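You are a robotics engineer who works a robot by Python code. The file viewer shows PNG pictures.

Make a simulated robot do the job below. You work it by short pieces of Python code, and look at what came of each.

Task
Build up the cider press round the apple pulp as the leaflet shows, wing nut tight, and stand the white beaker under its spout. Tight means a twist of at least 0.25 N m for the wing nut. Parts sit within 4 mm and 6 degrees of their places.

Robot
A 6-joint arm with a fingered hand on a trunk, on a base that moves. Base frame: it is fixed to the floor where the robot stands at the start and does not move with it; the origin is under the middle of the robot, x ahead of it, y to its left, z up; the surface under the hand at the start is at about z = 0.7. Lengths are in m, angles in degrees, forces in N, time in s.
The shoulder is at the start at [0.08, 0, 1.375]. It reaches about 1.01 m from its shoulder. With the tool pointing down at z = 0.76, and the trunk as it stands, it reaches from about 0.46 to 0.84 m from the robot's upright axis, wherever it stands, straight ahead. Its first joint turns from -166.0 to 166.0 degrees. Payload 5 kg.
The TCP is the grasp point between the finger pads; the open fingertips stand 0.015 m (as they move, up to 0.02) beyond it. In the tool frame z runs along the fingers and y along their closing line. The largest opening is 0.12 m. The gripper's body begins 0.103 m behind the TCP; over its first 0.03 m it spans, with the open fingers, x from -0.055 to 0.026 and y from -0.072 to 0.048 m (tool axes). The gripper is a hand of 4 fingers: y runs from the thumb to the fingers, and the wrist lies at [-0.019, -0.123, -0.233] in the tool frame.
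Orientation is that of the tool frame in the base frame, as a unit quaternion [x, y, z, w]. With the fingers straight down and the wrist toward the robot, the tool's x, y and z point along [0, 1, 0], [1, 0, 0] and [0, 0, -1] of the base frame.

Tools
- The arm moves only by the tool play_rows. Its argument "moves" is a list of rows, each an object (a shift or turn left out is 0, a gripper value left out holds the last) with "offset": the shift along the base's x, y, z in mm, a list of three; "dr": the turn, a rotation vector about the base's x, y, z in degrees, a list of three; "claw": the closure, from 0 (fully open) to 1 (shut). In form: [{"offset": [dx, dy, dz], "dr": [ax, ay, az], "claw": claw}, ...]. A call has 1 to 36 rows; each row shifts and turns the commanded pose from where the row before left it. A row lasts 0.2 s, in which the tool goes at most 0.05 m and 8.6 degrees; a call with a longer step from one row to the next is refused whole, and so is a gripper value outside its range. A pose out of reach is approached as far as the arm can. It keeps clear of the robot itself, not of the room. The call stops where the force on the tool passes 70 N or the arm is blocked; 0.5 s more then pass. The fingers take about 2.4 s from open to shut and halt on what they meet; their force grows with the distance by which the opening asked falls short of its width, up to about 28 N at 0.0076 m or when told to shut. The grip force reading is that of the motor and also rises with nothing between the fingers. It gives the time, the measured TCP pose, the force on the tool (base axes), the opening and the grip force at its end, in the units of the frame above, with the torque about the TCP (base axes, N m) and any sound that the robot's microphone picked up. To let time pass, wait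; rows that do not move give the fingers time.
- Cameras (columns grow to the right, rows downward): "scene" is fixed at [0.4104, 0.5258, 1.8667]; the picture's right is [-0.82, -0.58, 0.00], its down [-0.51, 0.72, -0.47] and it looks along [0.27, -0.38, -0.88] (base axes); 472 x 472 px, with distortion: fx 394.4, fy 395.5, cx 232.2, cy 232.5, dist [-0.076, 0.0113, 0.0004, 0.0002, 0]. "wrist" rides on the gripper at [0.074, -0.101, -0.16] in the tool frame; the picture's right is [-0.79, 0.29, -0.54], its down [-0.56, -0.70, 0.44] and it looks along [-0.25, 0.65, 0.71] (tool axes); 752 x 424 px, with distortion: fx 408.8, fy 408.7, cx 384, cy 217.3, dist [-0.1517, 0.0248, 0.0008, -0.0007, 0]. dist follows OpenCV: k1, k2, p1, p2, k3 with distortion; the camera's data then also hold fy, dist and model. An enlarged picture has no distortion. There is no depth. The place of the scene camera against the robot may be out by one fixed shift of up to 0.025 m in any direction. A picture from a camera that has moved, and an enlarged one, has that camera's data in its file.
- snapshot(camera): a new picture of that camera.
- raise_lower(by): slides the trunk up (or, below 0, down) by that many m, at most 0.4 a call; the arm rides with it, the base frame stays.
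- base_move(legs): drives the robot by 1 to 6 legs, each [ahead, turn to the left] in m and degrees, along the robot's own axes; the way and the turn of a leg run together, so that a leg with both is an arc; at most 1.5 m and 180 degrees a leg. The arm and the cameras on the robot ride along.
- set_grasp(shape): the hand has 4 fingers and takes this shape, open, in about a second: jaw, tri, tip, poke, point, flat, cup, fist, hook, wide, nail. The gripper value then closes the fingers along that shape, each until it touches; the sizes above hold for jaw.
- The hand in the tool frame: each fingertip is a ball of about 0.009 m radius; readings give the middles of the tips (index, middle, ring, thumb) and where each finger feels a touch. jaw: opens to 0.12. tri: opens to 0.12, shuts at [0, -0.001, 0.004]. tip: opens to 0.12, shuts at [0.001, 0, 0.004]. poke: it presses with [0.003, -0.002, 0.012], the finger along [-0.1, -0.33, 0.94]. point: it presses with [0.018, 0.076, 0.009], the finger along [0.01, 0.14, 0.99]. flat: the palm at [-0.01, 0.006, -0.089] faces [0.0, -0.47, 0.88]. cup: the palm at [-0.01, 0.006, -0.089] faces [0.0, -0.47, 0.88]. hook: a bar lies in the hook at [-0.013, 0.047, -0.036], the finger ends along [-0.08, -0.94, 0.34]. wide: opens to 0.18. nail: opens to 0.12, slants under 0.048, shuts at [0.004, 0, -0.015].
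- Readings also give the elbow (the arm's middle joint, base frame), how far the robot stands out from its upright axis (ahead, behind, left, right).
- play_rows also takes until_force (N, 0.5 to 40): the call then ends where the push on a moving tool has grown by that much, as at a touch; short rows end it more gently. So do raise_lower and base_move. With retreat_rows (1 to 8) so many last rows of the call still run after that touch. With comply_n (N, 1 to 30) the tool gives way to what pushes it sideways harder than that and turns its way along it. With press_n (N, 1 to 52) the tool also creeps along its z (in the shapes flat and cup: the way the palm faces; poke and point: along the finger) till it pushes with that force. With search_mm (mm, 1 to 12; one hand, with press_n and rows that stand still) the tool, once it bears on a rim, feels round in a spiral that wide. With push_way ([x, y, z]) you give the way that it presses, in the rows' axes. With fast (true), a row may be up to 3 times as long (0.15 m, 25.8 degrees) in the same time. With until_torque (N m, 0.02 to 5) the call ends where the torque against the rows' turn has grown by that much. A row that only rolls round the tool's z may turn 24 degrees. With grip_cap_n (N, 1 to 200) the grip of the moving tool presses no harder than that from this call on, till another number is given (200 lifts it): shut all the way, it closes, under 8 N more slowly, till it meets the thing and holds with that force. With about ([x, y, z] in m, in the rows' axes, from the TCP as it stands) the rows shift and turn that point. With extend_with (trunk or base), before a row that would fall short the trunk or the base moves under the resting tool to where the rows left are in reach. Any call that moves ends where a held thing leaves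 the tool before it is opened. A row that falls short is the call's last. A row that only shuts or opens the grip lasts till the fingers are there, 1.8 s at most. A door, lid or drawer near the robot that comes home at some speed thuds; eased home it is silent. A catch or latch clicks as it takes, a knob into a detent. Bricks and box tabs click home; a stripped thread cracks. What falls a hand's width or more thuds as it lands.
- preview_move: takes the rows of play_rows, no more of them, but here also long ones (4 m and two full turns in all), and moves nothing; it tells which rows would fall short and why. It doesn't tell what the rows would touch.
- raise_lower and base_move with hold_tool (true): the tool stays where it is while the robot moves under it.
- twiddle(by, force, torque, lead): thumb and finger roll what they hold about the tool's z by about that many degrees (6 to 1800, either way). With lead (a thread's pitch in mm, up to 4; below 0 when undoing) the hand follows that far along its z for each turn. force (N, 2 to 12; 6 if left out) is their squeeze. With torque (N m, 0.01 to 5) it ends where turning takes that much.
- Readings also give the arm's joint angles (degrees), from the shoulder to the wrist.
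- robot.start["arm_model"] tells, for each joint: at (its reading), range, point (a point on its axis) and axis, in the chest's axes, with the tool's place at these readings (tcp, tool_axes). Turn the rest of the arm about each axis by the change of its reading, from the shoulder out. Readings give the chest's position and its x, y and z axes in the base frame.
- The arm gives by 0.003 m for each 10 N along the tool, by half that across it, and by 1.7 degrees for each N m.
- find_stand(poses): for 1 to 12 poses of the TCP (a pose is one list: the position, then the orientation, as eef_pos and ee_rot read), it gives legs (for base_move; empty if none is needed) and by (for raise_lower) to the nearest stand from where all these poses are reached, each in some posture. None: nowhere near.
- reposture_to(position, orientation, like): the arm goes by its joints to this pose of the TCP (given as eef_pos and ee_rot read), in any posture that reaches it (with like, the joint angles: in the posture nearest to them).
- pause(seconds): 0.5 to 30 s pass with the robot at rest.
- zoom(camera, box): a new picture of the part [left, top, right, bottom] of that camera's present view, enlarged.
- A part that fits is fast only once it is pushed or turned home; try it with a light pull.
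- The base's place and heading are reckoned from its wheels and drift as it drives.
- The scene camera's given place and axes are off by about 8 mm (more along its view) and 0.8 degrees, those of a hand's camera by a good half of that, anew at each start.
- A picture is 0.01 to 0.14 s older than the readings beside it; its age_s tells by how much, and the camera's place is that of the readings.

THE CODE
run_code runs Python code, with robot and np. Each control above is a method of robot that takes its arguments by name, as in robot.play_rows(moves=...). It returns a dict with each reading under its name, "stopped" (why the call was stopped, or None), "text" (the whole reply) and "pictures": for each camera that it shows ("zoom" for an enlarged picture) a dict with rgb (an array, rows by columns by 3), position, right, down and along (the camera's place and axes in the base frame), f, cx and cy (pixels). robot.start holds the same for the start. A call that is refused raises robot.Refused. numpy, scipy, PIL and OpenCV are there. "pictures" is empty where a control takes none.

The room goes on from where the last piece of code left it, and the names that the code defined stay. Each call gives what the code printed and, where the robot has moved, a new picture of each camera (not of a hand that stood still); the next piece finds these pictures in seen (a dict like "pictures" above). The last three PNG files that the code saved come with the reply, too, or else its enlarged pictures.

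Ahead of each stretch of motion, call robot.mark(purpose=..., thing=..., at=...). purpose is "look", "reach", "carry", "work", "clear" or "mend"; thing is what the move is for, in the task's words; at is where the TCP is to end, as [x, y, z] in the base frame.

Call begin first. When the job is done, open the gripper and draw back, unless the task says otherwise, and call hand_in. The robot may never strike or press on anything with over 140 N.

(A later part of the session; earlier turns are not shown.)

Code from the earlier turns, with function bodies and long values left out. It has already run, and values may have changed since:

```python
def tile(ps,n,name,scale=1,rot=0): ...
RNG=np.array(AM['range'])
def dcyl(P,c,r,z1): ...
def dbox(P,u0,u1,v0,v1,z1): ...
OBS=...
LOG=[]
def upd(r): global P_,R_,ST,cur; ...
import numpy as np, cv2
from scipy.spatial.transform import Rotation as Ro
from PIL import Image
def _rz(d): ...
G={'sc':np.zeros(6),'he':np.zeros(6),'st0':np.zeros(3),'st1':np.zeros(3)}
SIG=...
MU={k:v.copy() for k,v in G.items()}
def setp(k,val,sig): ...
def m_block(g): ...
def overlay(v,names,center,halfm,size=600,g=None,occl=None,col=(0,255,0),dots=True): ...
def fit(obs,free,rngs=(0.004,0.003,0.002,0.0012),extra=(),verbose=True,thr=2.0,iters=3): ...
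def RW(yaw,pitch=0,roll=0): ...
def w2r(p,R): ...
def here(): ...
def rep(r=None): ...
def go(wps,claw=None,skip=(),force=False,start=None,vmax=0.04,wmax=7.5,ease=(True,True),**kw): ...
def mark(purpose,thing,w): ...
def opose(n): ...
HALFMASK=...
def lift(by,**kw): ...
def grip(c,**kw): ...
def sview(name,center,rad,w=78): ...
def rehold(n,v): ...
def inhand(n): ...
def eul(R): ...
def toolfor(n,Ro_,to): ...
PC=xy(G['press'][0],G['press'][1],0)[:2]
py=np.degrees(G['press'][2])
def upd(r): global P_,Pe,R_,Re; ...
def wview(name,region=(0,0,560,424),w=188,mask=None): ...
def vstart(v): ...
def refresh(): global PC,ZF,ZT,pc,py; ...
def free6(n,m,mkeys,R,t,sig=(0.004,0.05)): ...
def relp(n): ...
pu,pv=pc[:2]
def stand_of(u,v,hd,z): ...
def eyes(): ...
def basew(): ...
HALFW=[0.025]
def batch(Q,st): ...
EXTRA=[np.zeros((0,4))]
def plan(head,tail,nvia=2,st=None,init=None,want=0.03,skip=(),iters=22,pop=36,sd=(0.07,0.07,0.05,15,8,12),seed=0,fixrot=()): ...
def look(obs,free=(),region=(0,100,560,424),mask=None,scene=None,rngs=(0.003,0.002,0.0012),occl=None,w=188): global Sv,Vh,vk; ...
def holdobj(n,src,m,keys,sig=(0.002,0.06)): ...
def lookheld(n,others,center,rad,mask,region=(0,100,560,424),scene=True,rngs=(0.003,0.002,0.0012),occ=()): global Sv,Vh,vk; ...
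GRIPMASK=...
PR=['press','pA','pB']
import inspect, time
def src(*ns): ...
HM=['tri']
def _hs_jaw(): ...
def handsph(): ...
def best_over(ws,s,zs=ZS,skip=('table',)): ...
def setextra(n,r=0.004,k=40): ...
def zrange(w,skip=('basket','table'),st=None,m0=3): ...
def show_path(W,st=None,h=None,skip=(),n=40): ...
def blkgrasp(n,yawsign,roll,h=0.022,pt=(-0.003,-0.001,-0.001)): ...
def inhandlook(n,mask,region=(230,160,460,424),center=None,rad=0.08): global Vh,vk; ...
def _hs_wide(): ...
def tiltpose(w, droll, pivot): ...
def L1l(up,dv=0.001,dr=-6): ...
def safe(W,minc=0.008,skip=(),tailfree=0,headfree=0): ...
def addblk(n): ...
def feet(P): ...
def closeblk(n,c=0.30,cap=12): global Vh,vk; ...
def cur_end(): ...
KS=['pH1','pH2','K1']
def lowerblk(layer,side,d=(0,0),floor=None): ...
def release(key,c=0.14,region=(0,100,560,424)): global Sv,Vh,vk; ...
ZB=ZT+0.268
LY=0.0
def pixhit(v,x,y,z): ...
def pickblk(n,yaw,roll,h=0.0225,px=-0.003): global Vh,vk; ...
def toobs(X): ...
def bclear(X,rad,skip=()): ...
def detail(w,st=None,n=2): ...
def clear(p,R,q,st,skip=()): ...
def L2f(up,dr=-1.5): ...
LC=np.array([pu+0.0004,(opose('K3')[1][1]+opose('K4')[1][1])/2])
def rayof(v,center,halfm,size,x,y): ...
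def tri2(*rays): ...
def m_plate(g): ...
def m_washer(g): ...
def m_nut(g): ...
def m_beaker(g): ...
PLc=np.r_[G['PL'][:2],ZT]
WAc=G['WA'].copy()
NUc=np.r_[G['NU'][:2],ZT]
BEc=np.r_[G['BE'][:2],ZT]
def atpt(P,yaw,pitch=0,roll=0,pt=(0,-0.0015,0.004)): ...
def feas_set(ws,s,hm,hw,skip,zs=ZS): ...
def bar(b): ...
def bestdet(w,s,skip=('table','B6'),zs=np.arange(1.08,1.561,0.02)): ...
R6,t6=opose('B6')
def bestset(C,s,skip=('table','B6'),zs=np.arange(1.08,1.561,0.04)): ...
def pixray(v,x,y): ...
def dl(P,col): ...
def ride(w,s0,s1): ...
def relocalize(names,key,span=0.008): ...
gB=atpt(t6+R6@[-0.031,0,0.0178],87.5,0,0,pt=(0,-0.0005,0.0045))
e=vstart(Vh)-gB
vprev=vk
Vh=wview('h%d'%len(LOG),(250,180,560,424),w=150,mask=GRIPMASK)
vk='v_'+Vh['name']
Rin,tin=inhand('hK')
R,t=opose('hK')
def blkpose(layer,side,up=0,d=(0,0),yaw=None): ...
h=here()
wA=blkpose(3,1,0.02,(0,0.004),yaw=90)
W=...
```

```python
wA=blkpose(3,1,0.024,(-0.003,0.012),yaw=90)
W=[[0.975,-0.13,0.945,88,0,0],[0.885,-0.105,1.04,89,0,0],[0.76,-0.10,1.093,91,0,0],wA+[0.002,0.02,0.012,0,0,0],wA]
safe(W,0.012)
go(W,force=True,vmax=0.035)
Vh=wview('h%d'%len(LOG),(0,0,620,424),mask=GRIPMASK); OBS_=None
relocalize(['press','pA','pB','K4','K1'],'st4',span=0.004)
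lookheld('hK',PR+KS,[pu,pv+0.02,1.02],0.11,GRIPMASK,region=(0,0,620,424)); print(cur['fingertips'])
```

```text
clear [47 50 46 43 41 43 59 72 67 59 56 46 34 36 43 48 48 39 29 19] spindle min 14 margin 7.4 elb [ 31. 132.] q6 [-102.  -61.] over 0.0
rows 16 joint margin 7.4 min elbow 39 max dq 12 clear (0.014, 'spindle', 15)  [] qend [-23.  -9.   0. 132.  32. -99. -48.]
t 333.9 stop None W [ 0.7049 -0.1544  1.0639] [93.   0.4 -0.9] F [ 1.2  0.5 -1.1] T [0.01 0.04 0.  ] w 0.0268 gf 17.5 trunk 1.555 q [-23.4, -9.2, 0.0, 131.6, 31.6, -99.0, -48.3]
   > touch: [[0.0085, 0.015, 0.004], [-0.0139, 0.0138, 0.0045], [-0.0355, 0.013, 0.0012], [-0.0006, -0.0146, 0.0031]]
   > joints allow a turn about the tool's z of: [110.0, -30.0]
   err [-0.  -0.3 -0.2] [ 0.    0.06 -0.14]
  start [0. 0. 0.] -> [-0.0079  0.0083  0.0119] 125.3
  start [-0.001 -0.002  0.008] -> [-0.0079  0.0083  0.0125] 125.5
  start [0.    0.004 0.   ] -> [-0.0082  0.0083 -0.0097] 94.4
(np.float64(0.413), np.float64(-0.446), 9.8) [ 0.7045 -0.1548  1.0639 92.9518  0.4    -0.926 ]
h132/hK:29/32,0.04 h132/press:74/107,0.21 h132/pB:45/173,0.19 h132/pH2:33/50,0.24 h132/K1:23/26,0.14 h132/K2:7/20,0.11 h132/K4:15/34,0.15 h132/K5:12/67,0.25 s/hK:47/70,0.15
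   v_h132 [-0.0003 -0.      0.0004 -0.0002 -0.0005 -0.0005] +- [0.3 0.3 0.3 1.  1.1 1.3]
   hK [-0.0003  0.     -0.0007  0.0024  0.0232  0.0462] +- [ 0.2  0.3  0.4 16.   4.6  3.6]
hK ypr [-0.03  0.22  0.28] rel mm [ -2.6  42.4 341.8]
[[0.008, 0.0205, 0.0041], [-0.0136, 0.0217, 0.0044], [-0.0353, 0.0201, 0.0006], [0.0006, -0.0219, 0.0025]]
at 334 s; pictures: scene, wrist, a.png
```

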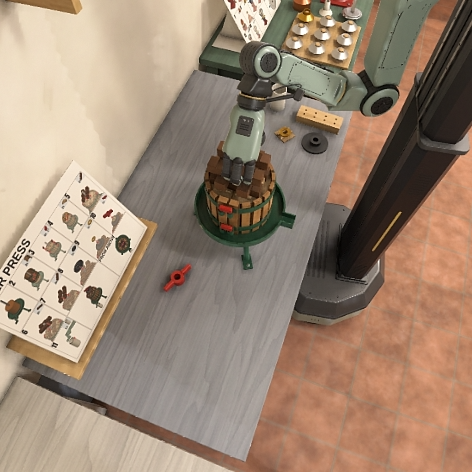

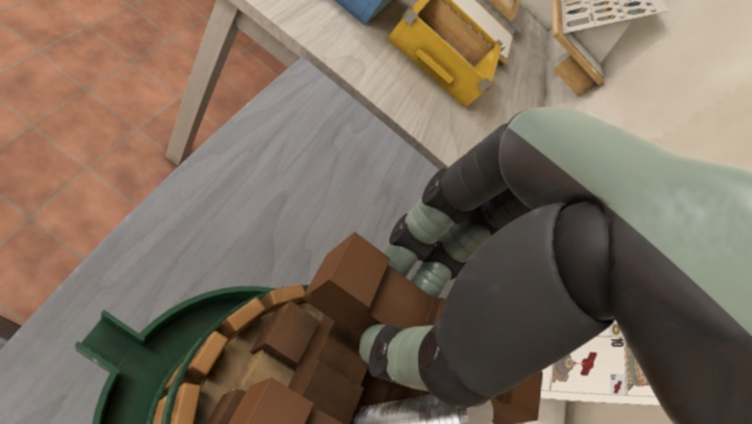

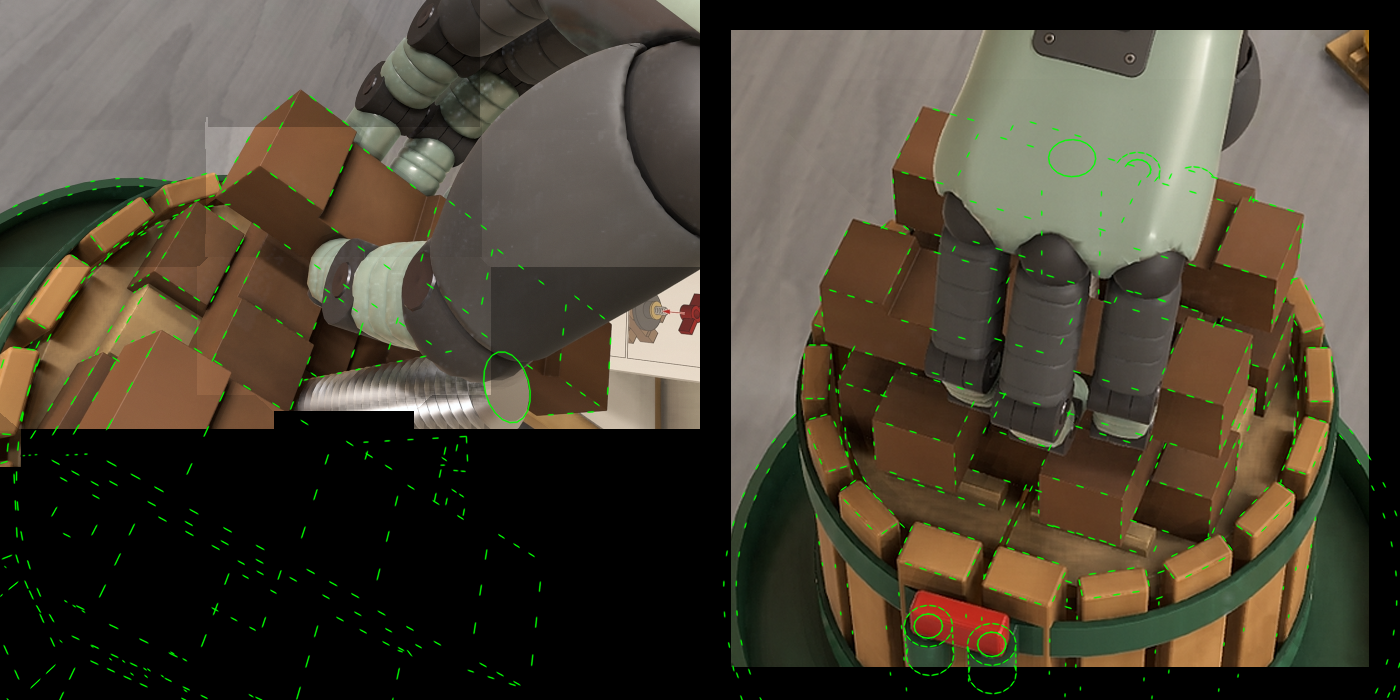

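```python
EXTRA[0]=np.zeros((0,4)); w1=blkpose(3,1,0.010,(-0.0004,0.0003),yaw=90); w2=blkpose(3,1,-0.003,(-0.0004,0.0003),yaw=90); print(detail(blkpose(3,1,0,yaw=90),n=4))
go([w1,w2],start=vstart(Vh),until_force=3,force=True)
lookheld('hK',PR+KS,[pu,pv+0.02,1.02],0.11,GRIPMASK,region=(0,100,620,424)); print(cur['fingertips'])
```

```text
[(3.7, 'K4', 3), (8.7, 'K5', 12), (8.7, 'spindle', 12), (12.6, 'K3', 11)]
rows 3 joint margin 5.0 min elbow 129 max dq 2 clear (0.001, 'K4', 2)  [] qend [-22. -12.   0. 129.  31. -95. -52.]
t 335.9 stop stopped in row 3: the force on the tool changed by as much as was asked; the commanded pose now lies on the row's line, as far along as the tool got W [ 0.7076 -0.167   1.0396] [93.   0.2 -1. ] F [ 0.1 -0.1  1.3] T [0.02 0.03 0.01] w 0.0268 gf 18.4 trunk 1.555 q [-21.2, -11.1, 0.0, 128.9, 32.0, -96.3, -52.5]
   > touch: [[0.008, 0.0143, 0.0038], [-0.0141, 0.014, 0.0041], [-0.0344, 0.0125, 0.0], [-0.0001, -0.0151, 0.0024]]
   > joints allow a turn about the tool's z of: [20.0, -30.0]
   > stopped in row 3: the force on the tool changed by as much as was asked; the commanded pose now lies on the row's line, as far along as the tool got
   err [ 0.4 -1.1  2.4] [0.5  0.06 0.2 ]
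h133/hK:29/31,0.06 h133/press:69/95,0.19 h133/pB:47/179,0.19 h133/pH2:29/51,0.20 h133/K1:17/17,0.19 h133/K2:12/19,0.10 h133/K4:6/29,0.19 h133/K5:27/70,0.16 s/hK:43/67,0.15
   v_h133 [ 0.0001  0.0005  0.0006  0.0003 -0.0011 -0.0006] +- [0.3 0.3 0.3 1.  1.1 1.2]
   hK [-0.0004 -0.     -0.0008  0.0039  0.0214  0.0441] +- [ 0.2  0.3  0.4 15.6  4.4  3.4]
hK ypr [ 0.13  0.04 -0.01] rel mm [  1.1  30.7 318. ]
[[0.008, 0.0205, 0.0041], [-0.0136, 0.0217, 0.0044], [-0.0353, 0.0201, 0.0006], [0.0006, -0.0219, 0.0025]]
at 336 s; pictures: scene, wrist, a.png
```

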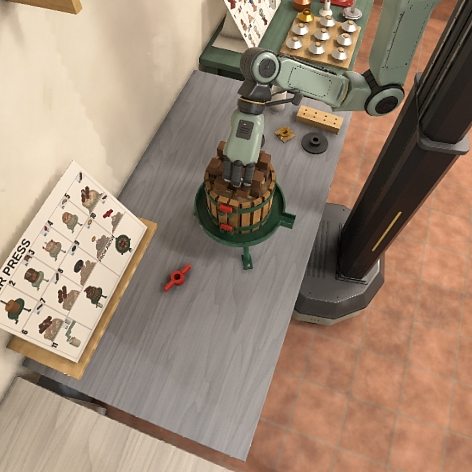

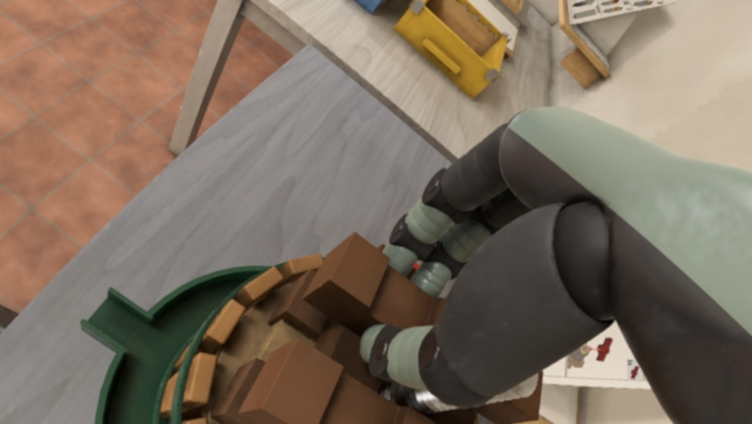

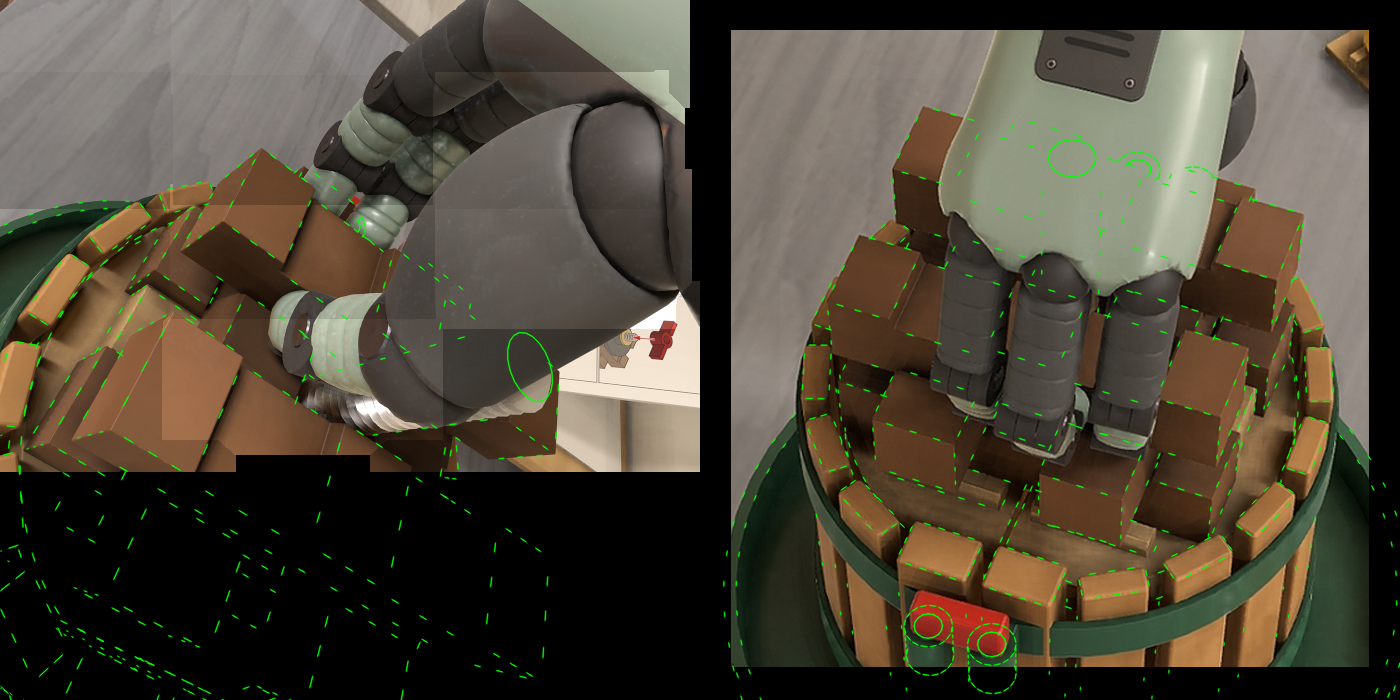

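```python
mark('clear','block',here()+[0,0,0.08,0,0,0])
R,t=opose('hK'); grip(0.705); free6('K6',m_block,['blk'],R,t,sig=(0.002,0.03)); KS.append('K6'); addblk('K6'); print(cur['fingertips'])
yaws=np.arange(-120,151,15.); print(' '*28,'yaws -120..150')
RNG[3,1]=139
for s in [(0.15,-0.30,0),(0.20,-0.30,0),(0.12,-0.25,0),(0.18,-0.22,0),(0.12,-0.35,10),(0.20,-0.35,-20),(0.22,-0.25,-45)]:
    print(s)
    M=feas_set([atpt(NUc+[0,0,0.018],y) for y in (-21.5,158.5)],s,'tri',0.035,('table',)); print('  nut  ',bar(M[:,0]),bar(M[:,1]))
    M=feas_set([atpt(PLc+[0,0,0.02],y) for y in yaws],s,'tri',0.035,('table','plate')); print('  plate',bar(M.any(1)),'yaws',bar(M.any(0)),bar(M[-2]))
    M=feas_set([atpt(WAc,y) for y in (-35.6,144)],s,'tri',0.035,('table',)); print('  wash ',bar(M[:,0]),bar(M[:,1]))
    M=feas_set([atpt([pu,pv,1.125],y) for y in yaws],s,'tri',0.03,('spindle',)); print('  top  ',bar(M.any(1)),'yaws',bar(M[-1]),bar(M[-2]),bar(M[-3]))
```

```text
t 337.3 stop None W [ 0.7075 -0.167   1.0394] [93.   0.2 -1. ] F [0.  0.  0.5] T [0.01 0.04 0.02] w 0.0354 gf 0.0 trunk 1.555 q [-21.2, -11.1, 0.0, 128.9, 32.0, -96.3, -52.5]
   > mean force: [0.16, 0.19, 0.43]
   > joints allow a turn about the tool's z of: [20.0, -30.0]
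[[0.0085, 0.0258, 0.0048], [-0.0132, 0.0258, 0.0048], [-0.0361, 0.0285, 0.0007], [0.0005, -0.0262, 0.0024]]
                             yaws -120..150
(0.15, -0.3, 0)
  nut   #######...... .............
  plate ############# yaws ###############.... ###########........
  wash  ############. .............
  top   ..........### yaws .....#########..... ......#######...... .......#####.......
(0.2, -0.3, 0)
  nut   #########.... .............
  plate .############ yaws #################.. ###########........
  wash  .############ .............
  top   ..........### yaws ......#######...... ......######....... ........##.........
(0.12, -0.25, 0)
  nut   #######...... .............
  plate ############# yaws ###############.... .########..........
  wash  ###########.. .............
  top   ..........### yaws ....##########..... .....########...... ......######.......
(0.18, -0.22, 0)
  nut   .#########... .............
  plate ############# yaws ##############..... #########..........
  wash  .##########.. .............
  top   ..........### yaws .....########...... ......######....... .......###.........
(0.12, -0.35, 10)
  nut   #####........ .............
  plate ############# yaws ################... ###########........
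  wash  ############. .............
  top   .........#### yaws .....##########.... ......########..... ......#######......
(0.2, -0.35, -20)
  nut   ..#####...... .............
  plate ..########### yaws #################.. ##############.....
  wash  .############ .............
  top   ..........### yaws ......########..... .......######...... ........####.......
(0.22, -0.25, -45)
  nut   #########.... .............
  plate .############ yaws ################... ############.......
  wash  .############ .............
  top   ..........### yaws ......#######...... ......######....... ........###........
at 337 s; pictures: scene, wrist
```

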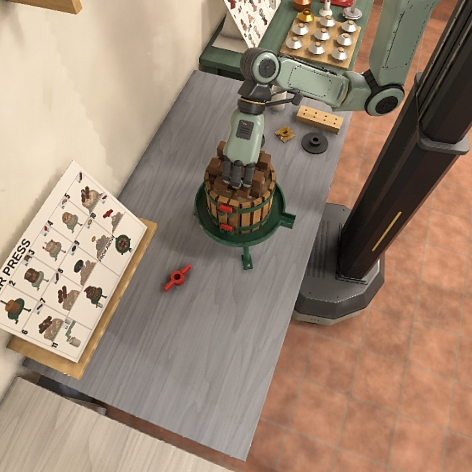

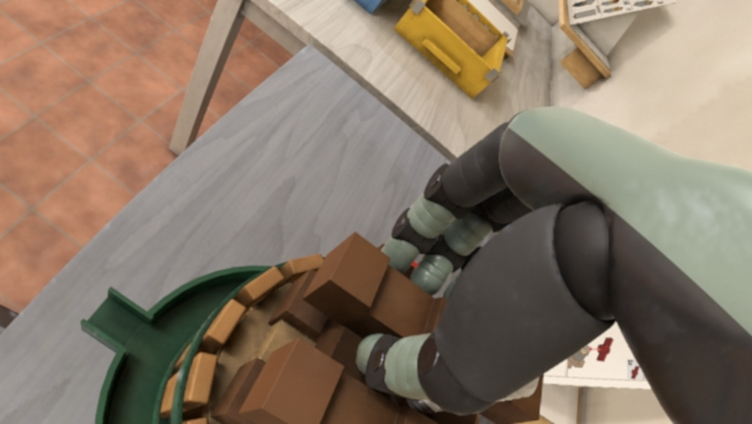

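```python
BT=np.array([pu-0.175*np.cos(np.radians(py)),pv-0.175*np.sin(np.radians(py)),ZT])
def traybot(P):
    r=np.hypot(P[:,0]-PC[0],P[:,1]-PC[1])-0.139; dz=np.maximum(P[:,2]-0.841,0.812-P[:,2]); return np.where((r>0)&(dz>0),np.hypot(r,dz),np.maximum(r,dz))
OBS['tray']=traybot
OBS['spout']=lambda P:np.maximum(dbox(P,pu-0.173,pu-0.13,pv-0.019,pv+0.017,0.841),0.816-P[:,2])
OBS['basket']=lambda P:np.maximum(np.where(np.hypot(P[:,0]-PC[0],P[:,1]-PC[1])<0.07,P[:,2]-0.968,dcyl(P,PC,0.097,0.98)),0.82-P[:,2])
OBS['pulp']=lambda P:np.maximum(dcyl(P,PC,0.075,0.949),0.82-P[:,2]); OBS['spindle']=lambda P:np.maximum(dcyl(P,PC,0.011,1.099),0.82-P[:,2])
for k in KS[2:]:
    def mk(f): return lambda P:np.maximum(f(P),0.96-P[:,2])
    OBS[k]=mk(OBS[k])
ys=np.arange(30,151,15.); yp=np.arange(0,106,15.)
for s in [(0.15,-0.30,0),(0.12,-0.25,0),(0.12,-0.35,10),(0.08,-0.25,0),(0.16,-0.25,-20),(0.12,-0.15,-20),(0.15,-0.3,-40)]:
    print(s)
    for r in (-40,-55,-70):
        M=feas_set([atpt(BT+[0,0,0.055],y,0,r) for y in ys],s,'tri',0.045,('table',)); M2=feas_set([atpt(BEc+[0,0,0.055],y,0,r) for y in yp],s,'tri',0.045,('table','beaker'))
        print('  ',r,'place',bar(M.any(1)),'yaw30..150',bar(M.any(0)),' pick',bar(M2.any(1)),'yaw0..105',bar(M2.any(0)))
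    M=feas_set([atpt(NUc+[0,0,0.018],-21.5)],s,'tri',0.035,('table',)); M2=feas_set([atpt(WAc,-35.6)],s,'tri',0.035,('table',)); M3=feas_set([atpt([pu,pv,1.115],y) for y in yaws],s,'tri',0.03,('spindle',))
    print('   nut',bar(M[:,0]),'wash',bar(M2[:,0]),'top',bar(M3[-1]))
```

```text
(0.15, -0.3, 0)
   -40 place ............. yaw30..150 .........  pick ##########... yaw0..105 #######.
   -55 place ..#...##..### yaw30..150 ......###  pick ##########... yaw0..105 #######.
   -70 place .#......##### yaw30..150 ###.#####  pick #########.... yaw0..105 #....##.
   nut #######...... wash ############. top .....#########.....
(0.12, -0.25, 0)
   -40 place ............. yaw30..150 .........  pick #########.... yaw0..105 ######..
   -55 place ...#####.#### yaw30..150 .....####  pick ########..... yaw0..105 ######..
   -70 place ######..##### yaw30..150 ########.  pick ########..... yaw0..105 #....#..
   nut #######...... wash ###########.. top ....##########.....
(0.12, -0.35, 10)
   -40 place ............. yaw30..150 .........  pick ##########... yaw0..105 #######.
   -55 place ..######.#.## yaw30..150 ..#...###  pick ##########... yaw0..105 #######.
   -70 place ############# yaw30..150 ###.#####  pick #########.... yaw0..105 #....##.
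   nut #####........ wash ############. top .....##########....
(0.08, -0.25, 0)
   -40 place ............. yaw30..150 .........  pick ########..... yaw0..105 #####...
   -55 place ..########### yaw30..150 .....####  pick ########..... yaw0..105 ######..
   -70 place ######..##### yaw30..150 ##.######  pick #######...... yaw0..105 #....#..
   nut ######....... wash ##########... top ....###########....
(0.16, -0.25, -20)
   -40 place ............. yaw30..150 .........  pick ##########... yaw0..105 #######.
   -55 place ..........### yaw30..150 .....####  pick ##########... yaw0..105 #######.
   -70 place ........##### yaw30..150 ###.#####  pick #########.... yaw0..105 #....##.
   nut ########..... wash ############. top .....#########.....
(0.12, -0.15, -20)
   -40 place ............. yaw30..150 .........  pick #######...... yaw0..105 ####....
   -55 place ..#######.### yaw30..150 .....####  pick #######...... yaw0..105 #####...
   -70 place .##.....##### yaw30..150 ########.  pick ######....... yaw0..105 #.......
   nut #########.... wash #########.... top ....#########......
(0.15, -0.3, -40)
   -40 place ............. yaw30..150 .........  pick ###########.. yaw0..105 #######.
   -55 place ..#######..## yaw30..150 ..#...###  pick ##########... yaw0..105 #######.
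   -70 place ############# yaw30..150 #########  pick #########.... yaw0..105 #....##.
   nut #####........ wash ############. top .....##########....
at 337 s; pictures: none, as the robot has not moved
```

```python
def arc(s,d,turn):
    a=np.radians(turn); ch=d*(np.sin(a/2)/(a/2) if abs(a)>1e-6 else 1); h=np.radians(s[2])+a/2
    return (round(s[0]+ch*np.cos(h),3),round(s[1]+ch*np.sin(h),3),round(s[2]+turn,1))
s4=tuple(float(a) for a in basew())
for d,tn in [(-0.33,-60),(-0.33,-80),(-0.33,-100),(-0.38,-70),(-0.38,-90),(-0.38,-110),(-0.43,-100)]:
    s=arc(s4,d,tn); print(d,tn,[float(a) for a in s],'shoulder',np.round([s[0]+0.08*np.cos(np.radians(s[2])),s[1]+0.08*np.sin(np.radians(s[2]))],3))
    for r in (-55,-65):
        M=feas_set([atpt(BT+[0,0,0.055],y,0,r) for y in ys],s,'tri',0.045,('table',)); M2=feas_set([atpt(BEc+[0,0,0.055],y,0,r) for y in yp],s,'tri',0.045,('table','beaker'))
        print('  ',r,'place',bar(M.any(1)),'yaw30..150',bar(M.any(0)),' pick',bar(M2.any(1)),'yaw0..105',bar(M2.any(0)))
    M=feas_set([atpt(NUc+[0,0,0.018],-21.5)],s,'tri',0.035,('table',)); M2=feas_set([atpt(WAc,-35.6)],s,'tri',0.035,('table',)); M3=feas_set([atpt([pu,pv,1.115],y) for y in yaws],s,'tri',0.03,('spindle',)); M4=feas_set([atpt(PLc+[0,0,0.02],y) for y in yaws],s,'tri',0.035,('table','plate'))
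    print('   nut',bar(M[:,0]),'wash',bar(M2[:,0]),'top',bar(M3[-1]),'plate',bar(M4[-1]))
```

```text
-0.33 -60 [0.117, -0.337, -50.2] shoulder [ 0.168 -0.398]
   -55 place ############# yaw30..150 ..#######  pick ##########... yaw0..105 #######.
   -65 place ############# yaw30..150 #########  pick #########.... yaw0..105 ##...##.
   nut ............. wash ############. top ....############... plate ..########.........
-0.33 -80 [0.15, -0.293, -70.2] shoulder [ 0.177 -0.368]
   -55 place .############ yaw30..150 ..#..####  pick ##########... yaw0..105 #######.
   -65 place ############# yaw30..150 #########  pick #########.... yaw0..105 ##...##.
   nut ###.......... wash ############. top ....###########.... plate ..########.........
-0.33 -100 [0.192, -0.259, -90.2] shoulder [ 0.192 -0.339]
   -55 place ..########.## yaw30..150 ..#...###  pick ##########... yaw0..105 #######.
   -65 place ############# yaw30..150 ###.#####  pick #########.... yaw0..105 ##...##.
   nut #####........ wash ############. top .....##########.... plate ..#######..........
-0.38 -70 [0.09, -0.294, -60.2] shoulder [ 0.13  -0.363]
   -55 place ############# yaw30..150 ..#######  pick #########.... yaw0..105 #######.
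   -65 place ############# yaw30..150 ###.#####  pick #######...... yaw0..105 ##...##.
   nut ............. wash ###########.. top ....#############.. plate ....####...........
-0.38 -90 [0.133, -0.249, -80.2] shoulder [ 0.147 -0.328]
   -55 place ############# yaw30..150 ..##.####  pick #########.... yaw0..105 #######.
   -65 place ############# yaw30..150 ###.#####  pick ########..... yaw0..105 ##...##.
   nut ###.......... wash ###########.. top ....############... plate ....####...........
-0.38 -110 [0.185, -0.216, -100.2] shoulder [ 0.171 -0.295]
   -55 place .########.### yaw30..150 ..##.####  pick #########.... yaw0..105 #######.
   -65 place ############# yaw30..150 #########  pick ########..... yaw0..105 ##...##.
   nut #####........ wash ###########.. top ....###########.... plate ...####............
-0.43 -100 [0.125, -0.202, -90.2] shoulder [ 0.125 -0.282]
   -55 place ############# yaw30..150 ..#######  pick #######...... yaw0..105 ######..
   -65 place ############# yaw30..150 #########  pick ######....... yaw0..105 ##...#..
   nut ###.......... wash ##########... top ...#############... plate ...................
at 337 s; pictures: none, as the robot has not moved
```

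```python
s5=arc(s4,-0.335,-100)
def equiv(w,s,z):
    e=ride(w,s,s4); e[2]+=ST[3]-z; p,R=w2r(e[:3],RW(*e[3:])); return [float(a) for a in np.r_[p,Ro.from_matrix(R).as_quat()]]
for nm,w,z in [('nut',atpt(NUc+[0,0,0.018],-21.5),1.22),('nut^',atpt(NUc+[0,0,0.10],-21.5),1.22),('top',atpt([pu,pv,1.115],90),1.555),('top',atpt([pu,pv,1.10],-45),1.555),('bk',atpt(BT+[0,0,0.055],90,0,-62),1.4)]:
    r=robot.find_stand(poses=[equiv(w,s5,z)]); print(nm,r['text'],np.round(batch([w],stand_of(*s5,z))[0][0]))
```

```text
nut legs: [[0.0, -26.6], [-0.1677, 0.0], [0.0, 26.6]]
by: 0.0 [-127.   51.    0.   38.  -33.  -71.   64.]
nut^ legs: [[0.0, -26.6], [-0.1677, 0.0], [0.0, 26.6]]
by: 0.0 [-127.   51.    0.   52.  -31.  -83.   57.]
top legs: []
by: 0.0 [ -92.   32.    0.   85.   40. -110.  -72.]
top legs: []
by: 0.0 [-115.   22.    0.  100.  -36. -104.   56.]
bk legs: []
by: 0.0 [ -95.  -25.    0.   99.   74.  -34. -159.]
at 337 s; pictures: scene, wrist
```

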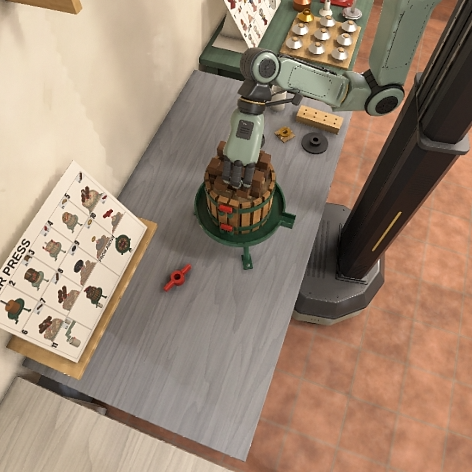

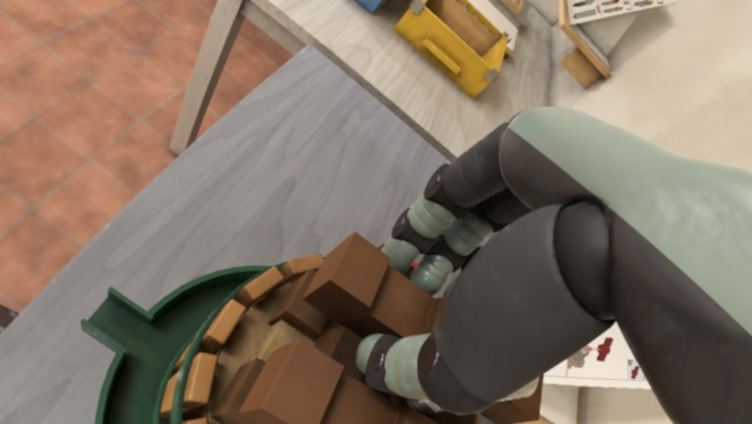

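```python
legs=[[-0.12,-58],[-0.225,8]]
sa=arc(s4,*legs[0]); s5=arc(sa,*legs[1]); print(sa,s5)
s=s5
for r in (-55,-65):
    M=feas_set([atpt(BT+[0,0,0.055],y,0,r) for y in ys],s,'tri',0.045,('table',)); M2=feas_set([atpt(BEc+[0,0,0.055],y,0,r) for y in yp],s,'tri',0.045,('table','beaker'))
    print('  ',r,'place',bar(M.any(1)),'yaw30..150',bar(M.any(0)),' pick',bar(M2.any(1)),'yaw0..105',bar(M2.any(0)))
M=feas_set([atpt(NUc+[0,0,0.018],-21.5)],s,'tri',0.035,('table',)); M2=feas_set([atpt(WAc,-35.6)],s,'tri',0.035,('table',)); M3=feas_set([atpt([pu,pv,1.115],y) for y in yaws],s,'tri',0.03,('spindle',)); M4=feas_set([atpt(PLc+[0,0,0.02],y) for y in yaws],s,'tri',0.035,('table','plate'))
print('   nut',bar(M[:,0]),'wash',bar(M2[:,0]),'top',bar(M3[-1]),'plate',bar(M4[-1]))
print(robot.find_stand(poses=[equiv(atpt(NUc+[0,0,0.018],-21.5),s5,1.3)])['text'])
HM[0]='jaw'; HALFW[0]=0.027; h=here(); wold=np.array([0.645,-0.215,1.10,72,0,0])
W=[h+[0,0,0.03,0,0,0],h+[-0.02,0.0,0.058,-3,0,0],wold]; show_path(W)
HM[0]='tri'; HALFW[0]=0.069
for s in [s4]+[arc(s4,legs[0][0]*f,legs[0][1]*f) for f in (0.2,0.4,0.6,0.8,1)]+[arc(sa,legs[1][0]*f,legs[1][1]*f) for f in (0.33,0.66,1)]:
    w=ride(wold,s4,s); st=stand_of(*s,ST[3]); print(np.round(w,3),detail(w,st,2),'leg %.3f'%np.hypot(s[0]-0.5,s[1]+0.765))
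print(np.round(batch([wold],ST)[0])); HM[0]='jaw'; HALFW[0]=0.027
```

```text
(np.float64(0.304), np.float64(-0.408), -48.2) (np.float64(0.143), np.float64(-0.251), -40.2)
   -55 place ..#######.### yaw30..150 ......###  pick #########.... yaw0..105 #######.
   -65 place .##.##..##### yaw30..150 ###.#####  pick #########.... yaw0..105 ##...##.
   nut ######....... wash ###########.. top .....#########..... plate ..#######..........
legs: [[0.0, 63.4], [0.1677, 0.0], [0.0, -63.4]]
by: 0.0
clear [ 2  2  3  7  8 12 19 26 31 36 38 37 35 33 31 29 28 27 28 29] K6 min 2 margin -10.9 elb [129. 150.] q6 [-103.  -94.] over 0.0
[ 0.645 -0.215  1.1   72.     0.     0.   ] [(39.3, 'K6', 13), (47.2, 'spindle', 4)] leg 0.331
[ 0.663 -0.268  1.1   60.4    0.     0.   ] [(21.7, 'spindle', 0), (38.9, 'K5', 13)] leg 0.336
[ 0.669 -0.324  1.1   48.8    0.     0.   ] [(47.6, 'spindle', 0), (48.0, 'K5', 13)] leg 0.347
[ 0.665 -0.38   1.1   37.2    0.     0.   ] [(94.4, 'K4', 13), (98.3, 'K3', 13)] leg 0.364
[ 0.649 -0.433  1.1   25.6    0.     0.   ] [(135.6, 'upR', 13), (146.9, 'K4', 13)] leg 0.385
[ 0.623 -0.482  1.1   14.     0.     0.   ] [(182.6, 'upR', 13), (201.5, 'basket', 13)] leg 0.407
[ 0.575 -0.414  1.1   16.6    0.     0.   ] [(148.2, 'K4', 13), (150.0, 'upR', 13)] leg 0.480
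[ 0.524 -0.347  1.1   19.3    0.     0.   ] [(112.7, 'K5', 0), (131.3, 'K4', 13)] leg 0.552
[ 0.469 -0.28   1.1   22.     0.     0.   ] [(133.0, 'K5', 0), (147.0, 'K6', 0)] leg 0.626
[[-25. -25.   0. 150.  21. -94. -29.]]
at 337 s; pictures: scene, wrist
```

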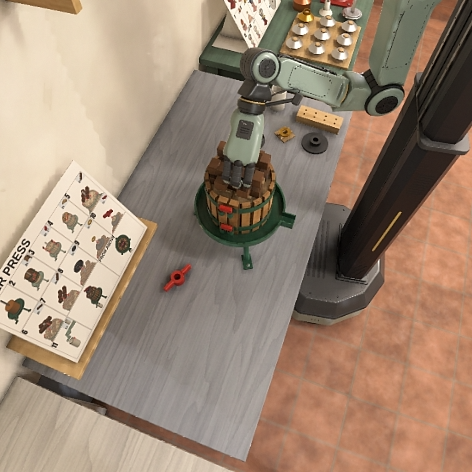

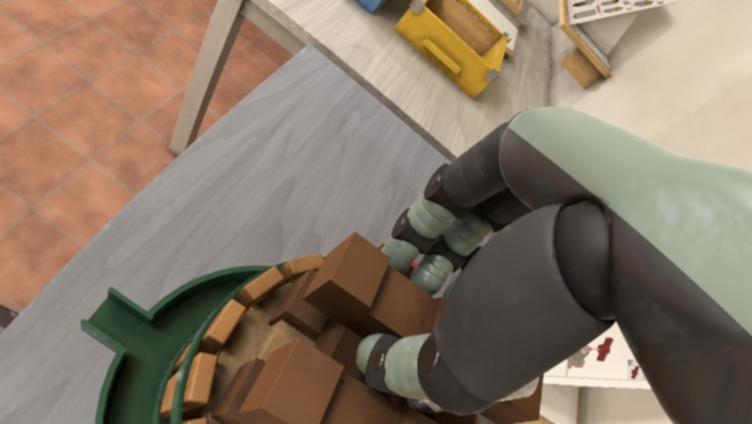

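```python
def prev_equiv(w,s,z):
    e=equiv(w,s,z); d=(np.array(e[:3])-Pe)*1e3; dr=(Ro.from_quat(e[3:])*Ro.from_matrix(Re).inv()).as_rotvec(degrees=True)
    return robot.preview_move(moves=[{'offset':[float(a) for a in d],'dr':[float(a) for a in dr]}])['text'].split('fingertips')[0].strip()
wn=atpt(NUc+[0,0,0.018],-21.5)
for s in (s5,(0.18,-0.22,-30),arc(s4,-0.335,-100)):
  for z in (1.16,1.22,1.28):
    print(s,z,np.round(batch([wn],stand_of(*s,z))[0][0]),robot.find_stand(poses=[equiv(wn,s,z)])['text'].replace('\n',' '),'|',prev_equiv(wn,s,z)[:300])
```

```text
(np.float64(0.143), np.float64(-0.251), -40.2) 1.16 [-76.  44.   0.  62. -31. -85.  54.] legs: [[0.0, 45.0], [0.1061, 0.0], [0.0, -45.0]] by: 0.0 | every row is in reach
(np.float64(0.143), np.float64(-0.251), -40.2) 1.22 [-76.  43.   0.  54. -31. -77.  59.] legs: [[0.0, -90.0], [-0.075, 0.0], [0.0, 90.0]] by: -0.1 | every row is in reach
(np.float64(0.143), np.float64(-0.251), -40.2) 1.28 [-76.  44.   0.  42. -33. -68.  65.] legs: [[0.0, -90.0], [-0.15, 0.0], [0.0, 90.0]] by: 0.0 | every row is in reach
(0.18, -0.22, -30) 1.16 [-65.  35.   0.  80. -30. -92.  49.] legs: [] by: -0.1 | every row is in reach
(0.18, -0.22, -30) 1.22 [-65.  32.   0.  74. -30. -85.  54.] legs: [[0.0, -90.0], [-0.075, 0.0], [0.0, 90.0]] by: 0.0 | every row is in reach
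(0.18, -0.22, -30) 1.28 [-65.  31.   0.  65. -31. -76.  58.] legs: [] by: -0.2 | every row is in reach
(np.float64(0.188), np.float64(-0.256), -90.2) 1.16 [-127.   51.    0.   49.  -31.  -80.   59.] legs: [[0.0, -26.6], [-0.1677, 0.0], [0.0, 26.6]] by: 0.0 | would fall short: row 1 (row 1: the arm would meet the robot's body; short by 0.054 m and 1.0 degrees; no clear posture reaches the last pose from here; it does with the base -0.1 m ahead and 0.0 to the left; it does with the tool turned by [-1.0, 15.0, 0.0] degrees about the base axes; with extend_
(np.float64(0.188), np.float64(-0.256), -90.2) 1.22 [-127.   51.    0.   38.  -33.  -71.   64.] legs: [[0.0, -26.6], [-0.1677, 0.0], [0.0, 26.6]] by: 0.0 | would fall short: row 1 (row 1: the arm would meet the robot's body; short by 0.053 m and 1.0 degrees; no clear posture reaches the last pose from here; it does with the base -0.1 m ahead and 0.0 to the left; it does with the tool turned by [-1.0, 15.0, 0.0] degrees about the base axes; with extend_
(np.float64(0.188), np.float64(-0.256), -90.2) 1.28 [-127.   58.    0.   14.  -38.  -57.   76.] legs: [[0.0, -26.6], [-0.1677, 0.0], [0.0, 26.6]] by: -0.1 | would fall short: row 1 (row 1: the arm would meet the robot's body; short by 0.054 m and 1.0 degrees; no clear posture reaches the last pose from here; it does with the base -0.1 m ahead and 0.0 to the left and the trunk moved by -0.15; it does with the tool turned by [-1.0, 30.0, 0.0] degrees abou
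at 337 s; pictures: scene, wrist
```

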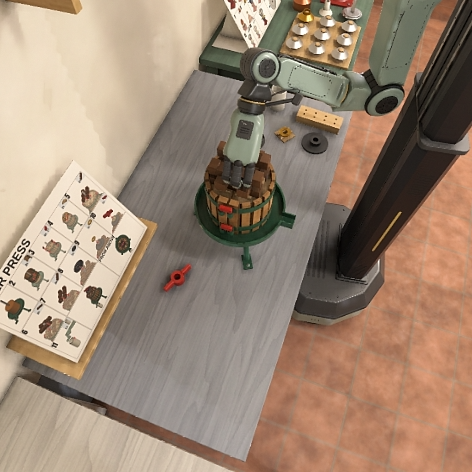

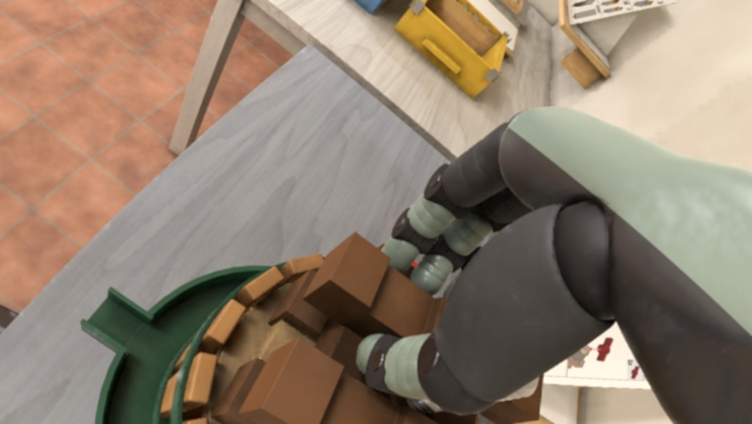

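```python
h=here()
for wold in ([0.71,-0.17,1.135,90,0,0],[0.76,-0.25,1.135,70,3,0],[0.80,-0.31,1.12,50,5,0]):
    wold=np.array(wold,float); print(wold,np.round(batch([wold],ST)[0]))
HM[0]='jaw'; HALFW[0]=0.027
wold=np.array([0.80,-0.31,1.115,50,4,0.])
W=plan([h,h+[-0.002,0,0.03,0,0,0]],[wold],nvia=2,init=[[0.705,-0.168,1.115,90,2,0],[0.745,-0.225,1.145,72,4,0]],want=0.025,iters=25); show_path(W)
HM[0]='tri'; HALFW[0]=0.069
for s in [s4]+[arc(s4,legs[0][0]*f,legs[0][1]*f) for f in (0.25,0.5,0.75,1)]+[arc(sa,legs[1][0]*f,legs[1][1]*f) for f in (0.33,0.66,1)]:
    w=ride(wold,s4,s); st=stand_of(*s,ST[3]); print(np.round(w,3),detail(w,st,2))
HM[0]='jaw'; HALFW[0]=0.027
```

```text
[ 0.71  -0.17   1.135 90.     0.     0.   ] [[ -21.   -3.    0.  140.   34. -112.  -39.]]
[ 0.76  -0.25   1.135 70.     3.     0.   ] [[  -2.   -8.    0.  144.   35. -108.  -39.]]
[ 0.8  -0.31  1.12 50.    5.    0.  ] [[ 10. -13.   0. 143.  31. -99. -36.]]
cost 22.2 over 0.000 margin -3.7 q6max -96 clear mm [ 2  7 18 30 33 34 27 32 35 36 36 37 38 33 35 46 51 58] K6
[[ 0.672 -0.133  1.093 92.042 -1.002  5.598]
 [ 0.796 -0.112  1.097 86.004  3.809  3.468]]
clear [ 2  6 15 27 32 33 34 26 34 35 36 36 37 38 34 33 38 47 52 59] K6 min 2 margin -3.7 elb [120. 143.] q6 [-106.  -96.] over 0.0
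[ 0.8   -0.31   1.115 50.     4.     0.   ] [(69.6, 'K5', 13), (99.3, 'K6', 13)]
[ 0.792 -0.412  1.115 35.5    4.     0.   ] [(143.9, 'K5', 13), (145.2, 'K3', 13)]
[ 0.758 -0.51   1.115 21.     4.     0.   ] [(217.5, 'upR', 13), (231.1, 'K3', 13)]
[ 0.701 -0.596  1.115  6.5    4.     0.   ] [(265.4, 'feet', -17), (295.9, 'upR', 13)]
[ 0.624 -0.664  1.115 -8.     4.     0.   ] [(285.6, 'feet', -17), (322.2, 'beaker', 13)]
[ 0.585 -0.595  1.115 -5.4    4.     0.   ] [(286.8, 'feet', 13), (314.7, 'upR', 13)]
[ 0.543 -0.527  1.115 -2.7    4.     0.   ] [(266.7, 'upR', 13), (277.3, 'feet', 14)]
[ 0.496 -0.46   1.115  0.     4.     0.   ] [(240.8, 'K5', 0), (241.0, 'upR', 13)]
at 337 s; pictures: none, as the robot has not moved
```

```python
h=here(); wold=h+[-0.006,0.006,0.055,-3,0,0]; print(np.round(batch([wold],ST)[0]))
legs=[[-0.13,-4],[-0.03,-68],[-0.215,20]]
S_=[s4]
for L in legs: S_+=[arc(S_[-1],L[0]*0.2,L[1]*0.2)]; S_+=[arc(S_[-1],L[0]*0.2,L[1]*0.2) for _ in range(0)]; 
S_=[s4]
for L in legs:
    for _ in range(6): S_.append(arc(S_[-1],L[0]/6,L[1]/6))
for s in S_:
    w=ride(wold,s4,s); st=stand_of(*s,ST[3]); print([float(a) for a in s],np.round(w[:4],3),detail(w,st,2))
```

```text
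[[ -23.   -8.    0.  137.   31. -103.  -43.]]
[0.413, -0.446, 9.8] [ 0.702 -0.161  1.094 89.992] [(17.4, 'spindle', 19), (33.9, 'K6', 19)]
[0.392, -0.45, 9.1] [ 0.684 -0.169  1.094 89.292] [(33.8, 'K6', 3), (34.1, 'spindle', 19)]
[0.371, -0.453, 8.4] [ 0.666 -0.175  1.094 88.592] [(33.0, 'K6', 7), (34.1, 'K5', 19)]
[0.35, -0.456, 7.7] [ 0.649 -0.182  1.094 87.892] [(33.1, 'K6', 7), (38.0, 'K5', 19)]
[0.329, -0.459, 7.0] [ 0.631 -0.188  1.094 87.192] [(38.2, 'K6', 11), (48.3, 'K5', 19)]
[0.307, -0.462, 6.3] [ 0.612 -0.195  1.094 86.492] [(41.8, 'K6', 11), (56.1, 'K5', 11)]
[0.285, -0.464, 5.6] [ 0.594 -0.201  1.094 85.792] [(51.1, 'K6', 11), (60.3, 'K5', 11)]
[0.28, -0.464, -5.7] [ 0.634 -0.266  1.094 74.492] [(34.8, 'K5', 7), (52.6, 'spindle', 9)]
[0.275, -0.463, -17.0] [ 0.661 -0.339  1.094 63.192] [(71.7, 'K5', 3), (76.6, 'K4', 3)]
[0.27, -0.461, -28.3] [ 0.673 -0.415  1.094 51.892] [(126.0, 'upR', 3), (131.5, 'K4', 3)]
[0.266, -0.458, -39.6] [ 0.67  -0.492  1.094 40.592] [(181.3, 'upR', 3), (200.5, 'basket', 3)]
[0.262, -0.454, -50.9] [ 0.652 -0.566  1.094 29.292] [(250.6, 'upR', 3), (260.3, 'feet', 3)]
[0.259, -0.45, -62.2] [ 0.619 -0.636  1.094 17.992] [(291.3, 'feet', 2), (314.5, 'beaker', 11)]
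[0.241, -0.419, -58.9] [ 0.611 -0.584  1.094 21.292] [(260.3, 'feet', 3), (278.3, 'upR', 3)]
[0.222, -0.389, -55.6] [ 0.601 -0.533  1.094 24.592] [(237.2, 'upR', 3), (254.9, 'K4', 1)]
[0.201, -0.36, -52.3] [ 0.588 -0.482  1.094 27.892] [(204.0, 'upR', 3), (213.5, 'K4', 1)]
[0.178, -0.332, -49.0] [ 0.571 -0.431  1.094 31.192] [(175.6, 'K5', 1), (181.1, 'K4', 3)]
[0.154, -0.306, -45.7] [ 0.552 -0.382  1.094 34.492] [(146.8, 'K5', 1), (160.6, 'K4', 3)]
[0.128, -0.281, -42.4] [ 0.53  -0.334  1.094 37.792] [(134.9, 'K5', 5), (153.0, 'K4', 11)]
at 337 s; pictures: none, as the robot has not moved
```

```python
legs=[[-0.13,-4],[-0.02,-75],[-0.24,28]]; s=s4
for L in legs: s=arc(s,*L)
print(s)
W=[h+[-0.001,0.0,0.028,0,0,0],wold]; RNG[3,1]=141
safe(W,0.001)
go(W,force=True,vmax=0.025)
mark('reach','black plate',np.r_[PLc+[0,0,0.024]])
upd(robot.base_move(legs=legs)); rep()
setp('st5',G['st4'].copy(),[.015,.015,.03]); STAND=5; print(basew(),here())
```

```text
(np.float64(0.132), np.float64(-0.259), -41.2)
clear [ 2  2  2  2  2  3  3  4  6  8  9  9 10 10 11 12 13 14 16 17] K6 min 2 margin 4.3 elb [129. 137.] q6 [-103.  -96.] over 0.0
rows 5 joint margin 4.3 min elbow 130 max dq 3 clear (0.002, 'K6', 0)  [] qend [ -23.   -8.    0.  137.   31. -103.  -43.]
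t 338.7 stop None W [ 0.7006 -0.1595  1.0951] [89.6  0.2 -1.2] F [-0.7  0.6 -0.4] T [-0.07 -0.01  0.  ] w 0.0341 gf 0.1 trunk 1.555 q [-23.9, -8.5, 0.0, 136.9, 30.2, -102.5, -42.8]
   > joints allow a turn about the tool's z of: [100.0, -20.0]
   err [-0.9  1.5  0.8] [-0.39  0.06 -0.29]
t 345.9 stop None W [ 0.5269 -0.2981  1.096 ] [39.4  0.2 -1.3] F [-0.7  0.1  1.2] T [-0.04  0.02  0.  ] w 0.0341 gf 0.0 trunk 1.556 q [-23.8, -8.5, 0.0, 136.9, 30.3, -102.6, -42.8]
(np.float64(0.122), np.float64(-0.26), -40.4) [ 0.5269 -0.2981  1.096  39.4042  0.2259 -1.2891]
at 346 s; pictures: scene, wrist
```

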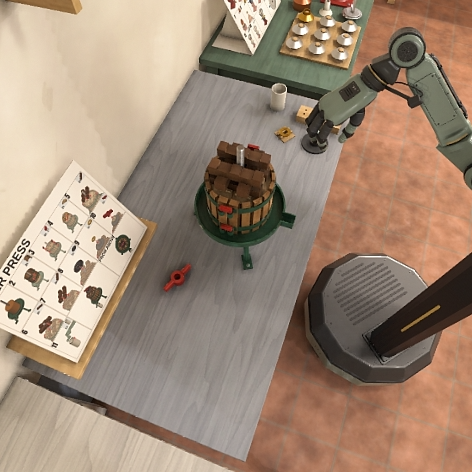

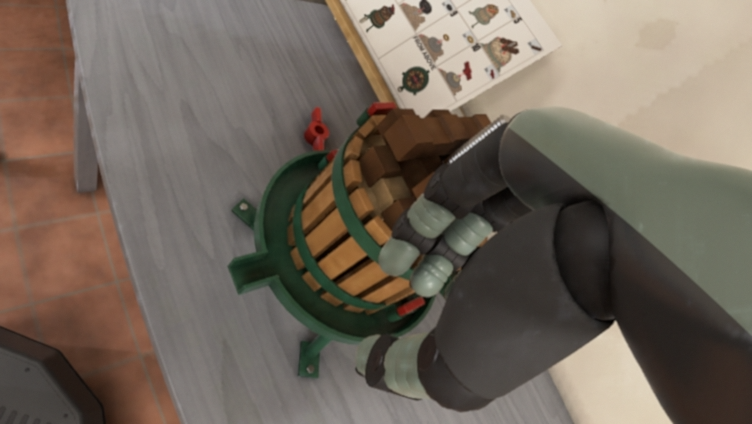

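```python
time.sleep(2.0)
Vh=wview('h%d'%len(LOG),(200,60,540,400),w=150,mask=GRIPMASK)
relocalize(['press','pB','NU','K6'],'st5',span=0.016)
vk='v_'+Vh['name']; SIG[vk]=np.r_[[0.0007]*3,[0.002]*3]; oc=PR+KS+['NU']
fit([(Vh,k,oc) for k in ['NU','press','pB','pA','K4','K1']],[vk,'st5'],rngs=(0.002,0.0012),verbose=2)
Sv=sview('s',[pu,pv,1.03],0.10); fit([(v,k,oc) for v in (Sv,Vh) for k in ('K5','K6')],['K5','K6'],rngs=(0.002,0.0012),verbose=False); relp('K5'); relp('K6')
tile([overlay(Vh,oc,[pu-0.03,pv,0.9],0.22,900),overlay(Sv,oc,[pu,pv,1.03],0.10,900)],2,'a.png')
```

```text
start [ 0.002 -0.004 -0.008] -> [-0.0029  0.0056  0.0073] 314.3
  start [ 0.004 -0.004  0.   ] -> [-0.0029  0.0056  0.0073] 314.4
  start [ 0.006 -0.004 -0.008] -> [-0.0029  0.0056  0.0073] 314.3
(np.float64(0.126), np.float64(-0.259), -40.7) [ 0.5314 -0.2996  1.096  39.1067  0.2259 -1.2891]
h136/NU:116/121,0.15 h136/press:105/114,0.18 h136/pB:164/206,0.27 h136/pA:34/66,0.55 h136/K4:19/19,0.21 h136/K1:18/21,0.20
   v_h136 [ 0.     -0.     -0.0005 -0.0005 -0.0003 -0.    ] +- [0.7 0.7 0.3 0.5 0.6 2. ]
   st5 [-0.0026  0.006   0.0077] +- [0.8 1.  2.1]
K5 ypr [179.75  -0.29  -0.2 ] rel mm [  0.8 -29.2 318. ]
K6 ypr [ 0.12  0.04 -0.04] rel mm [  1.   30.6 318.2]
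at 346 s; pictures: a.png
```

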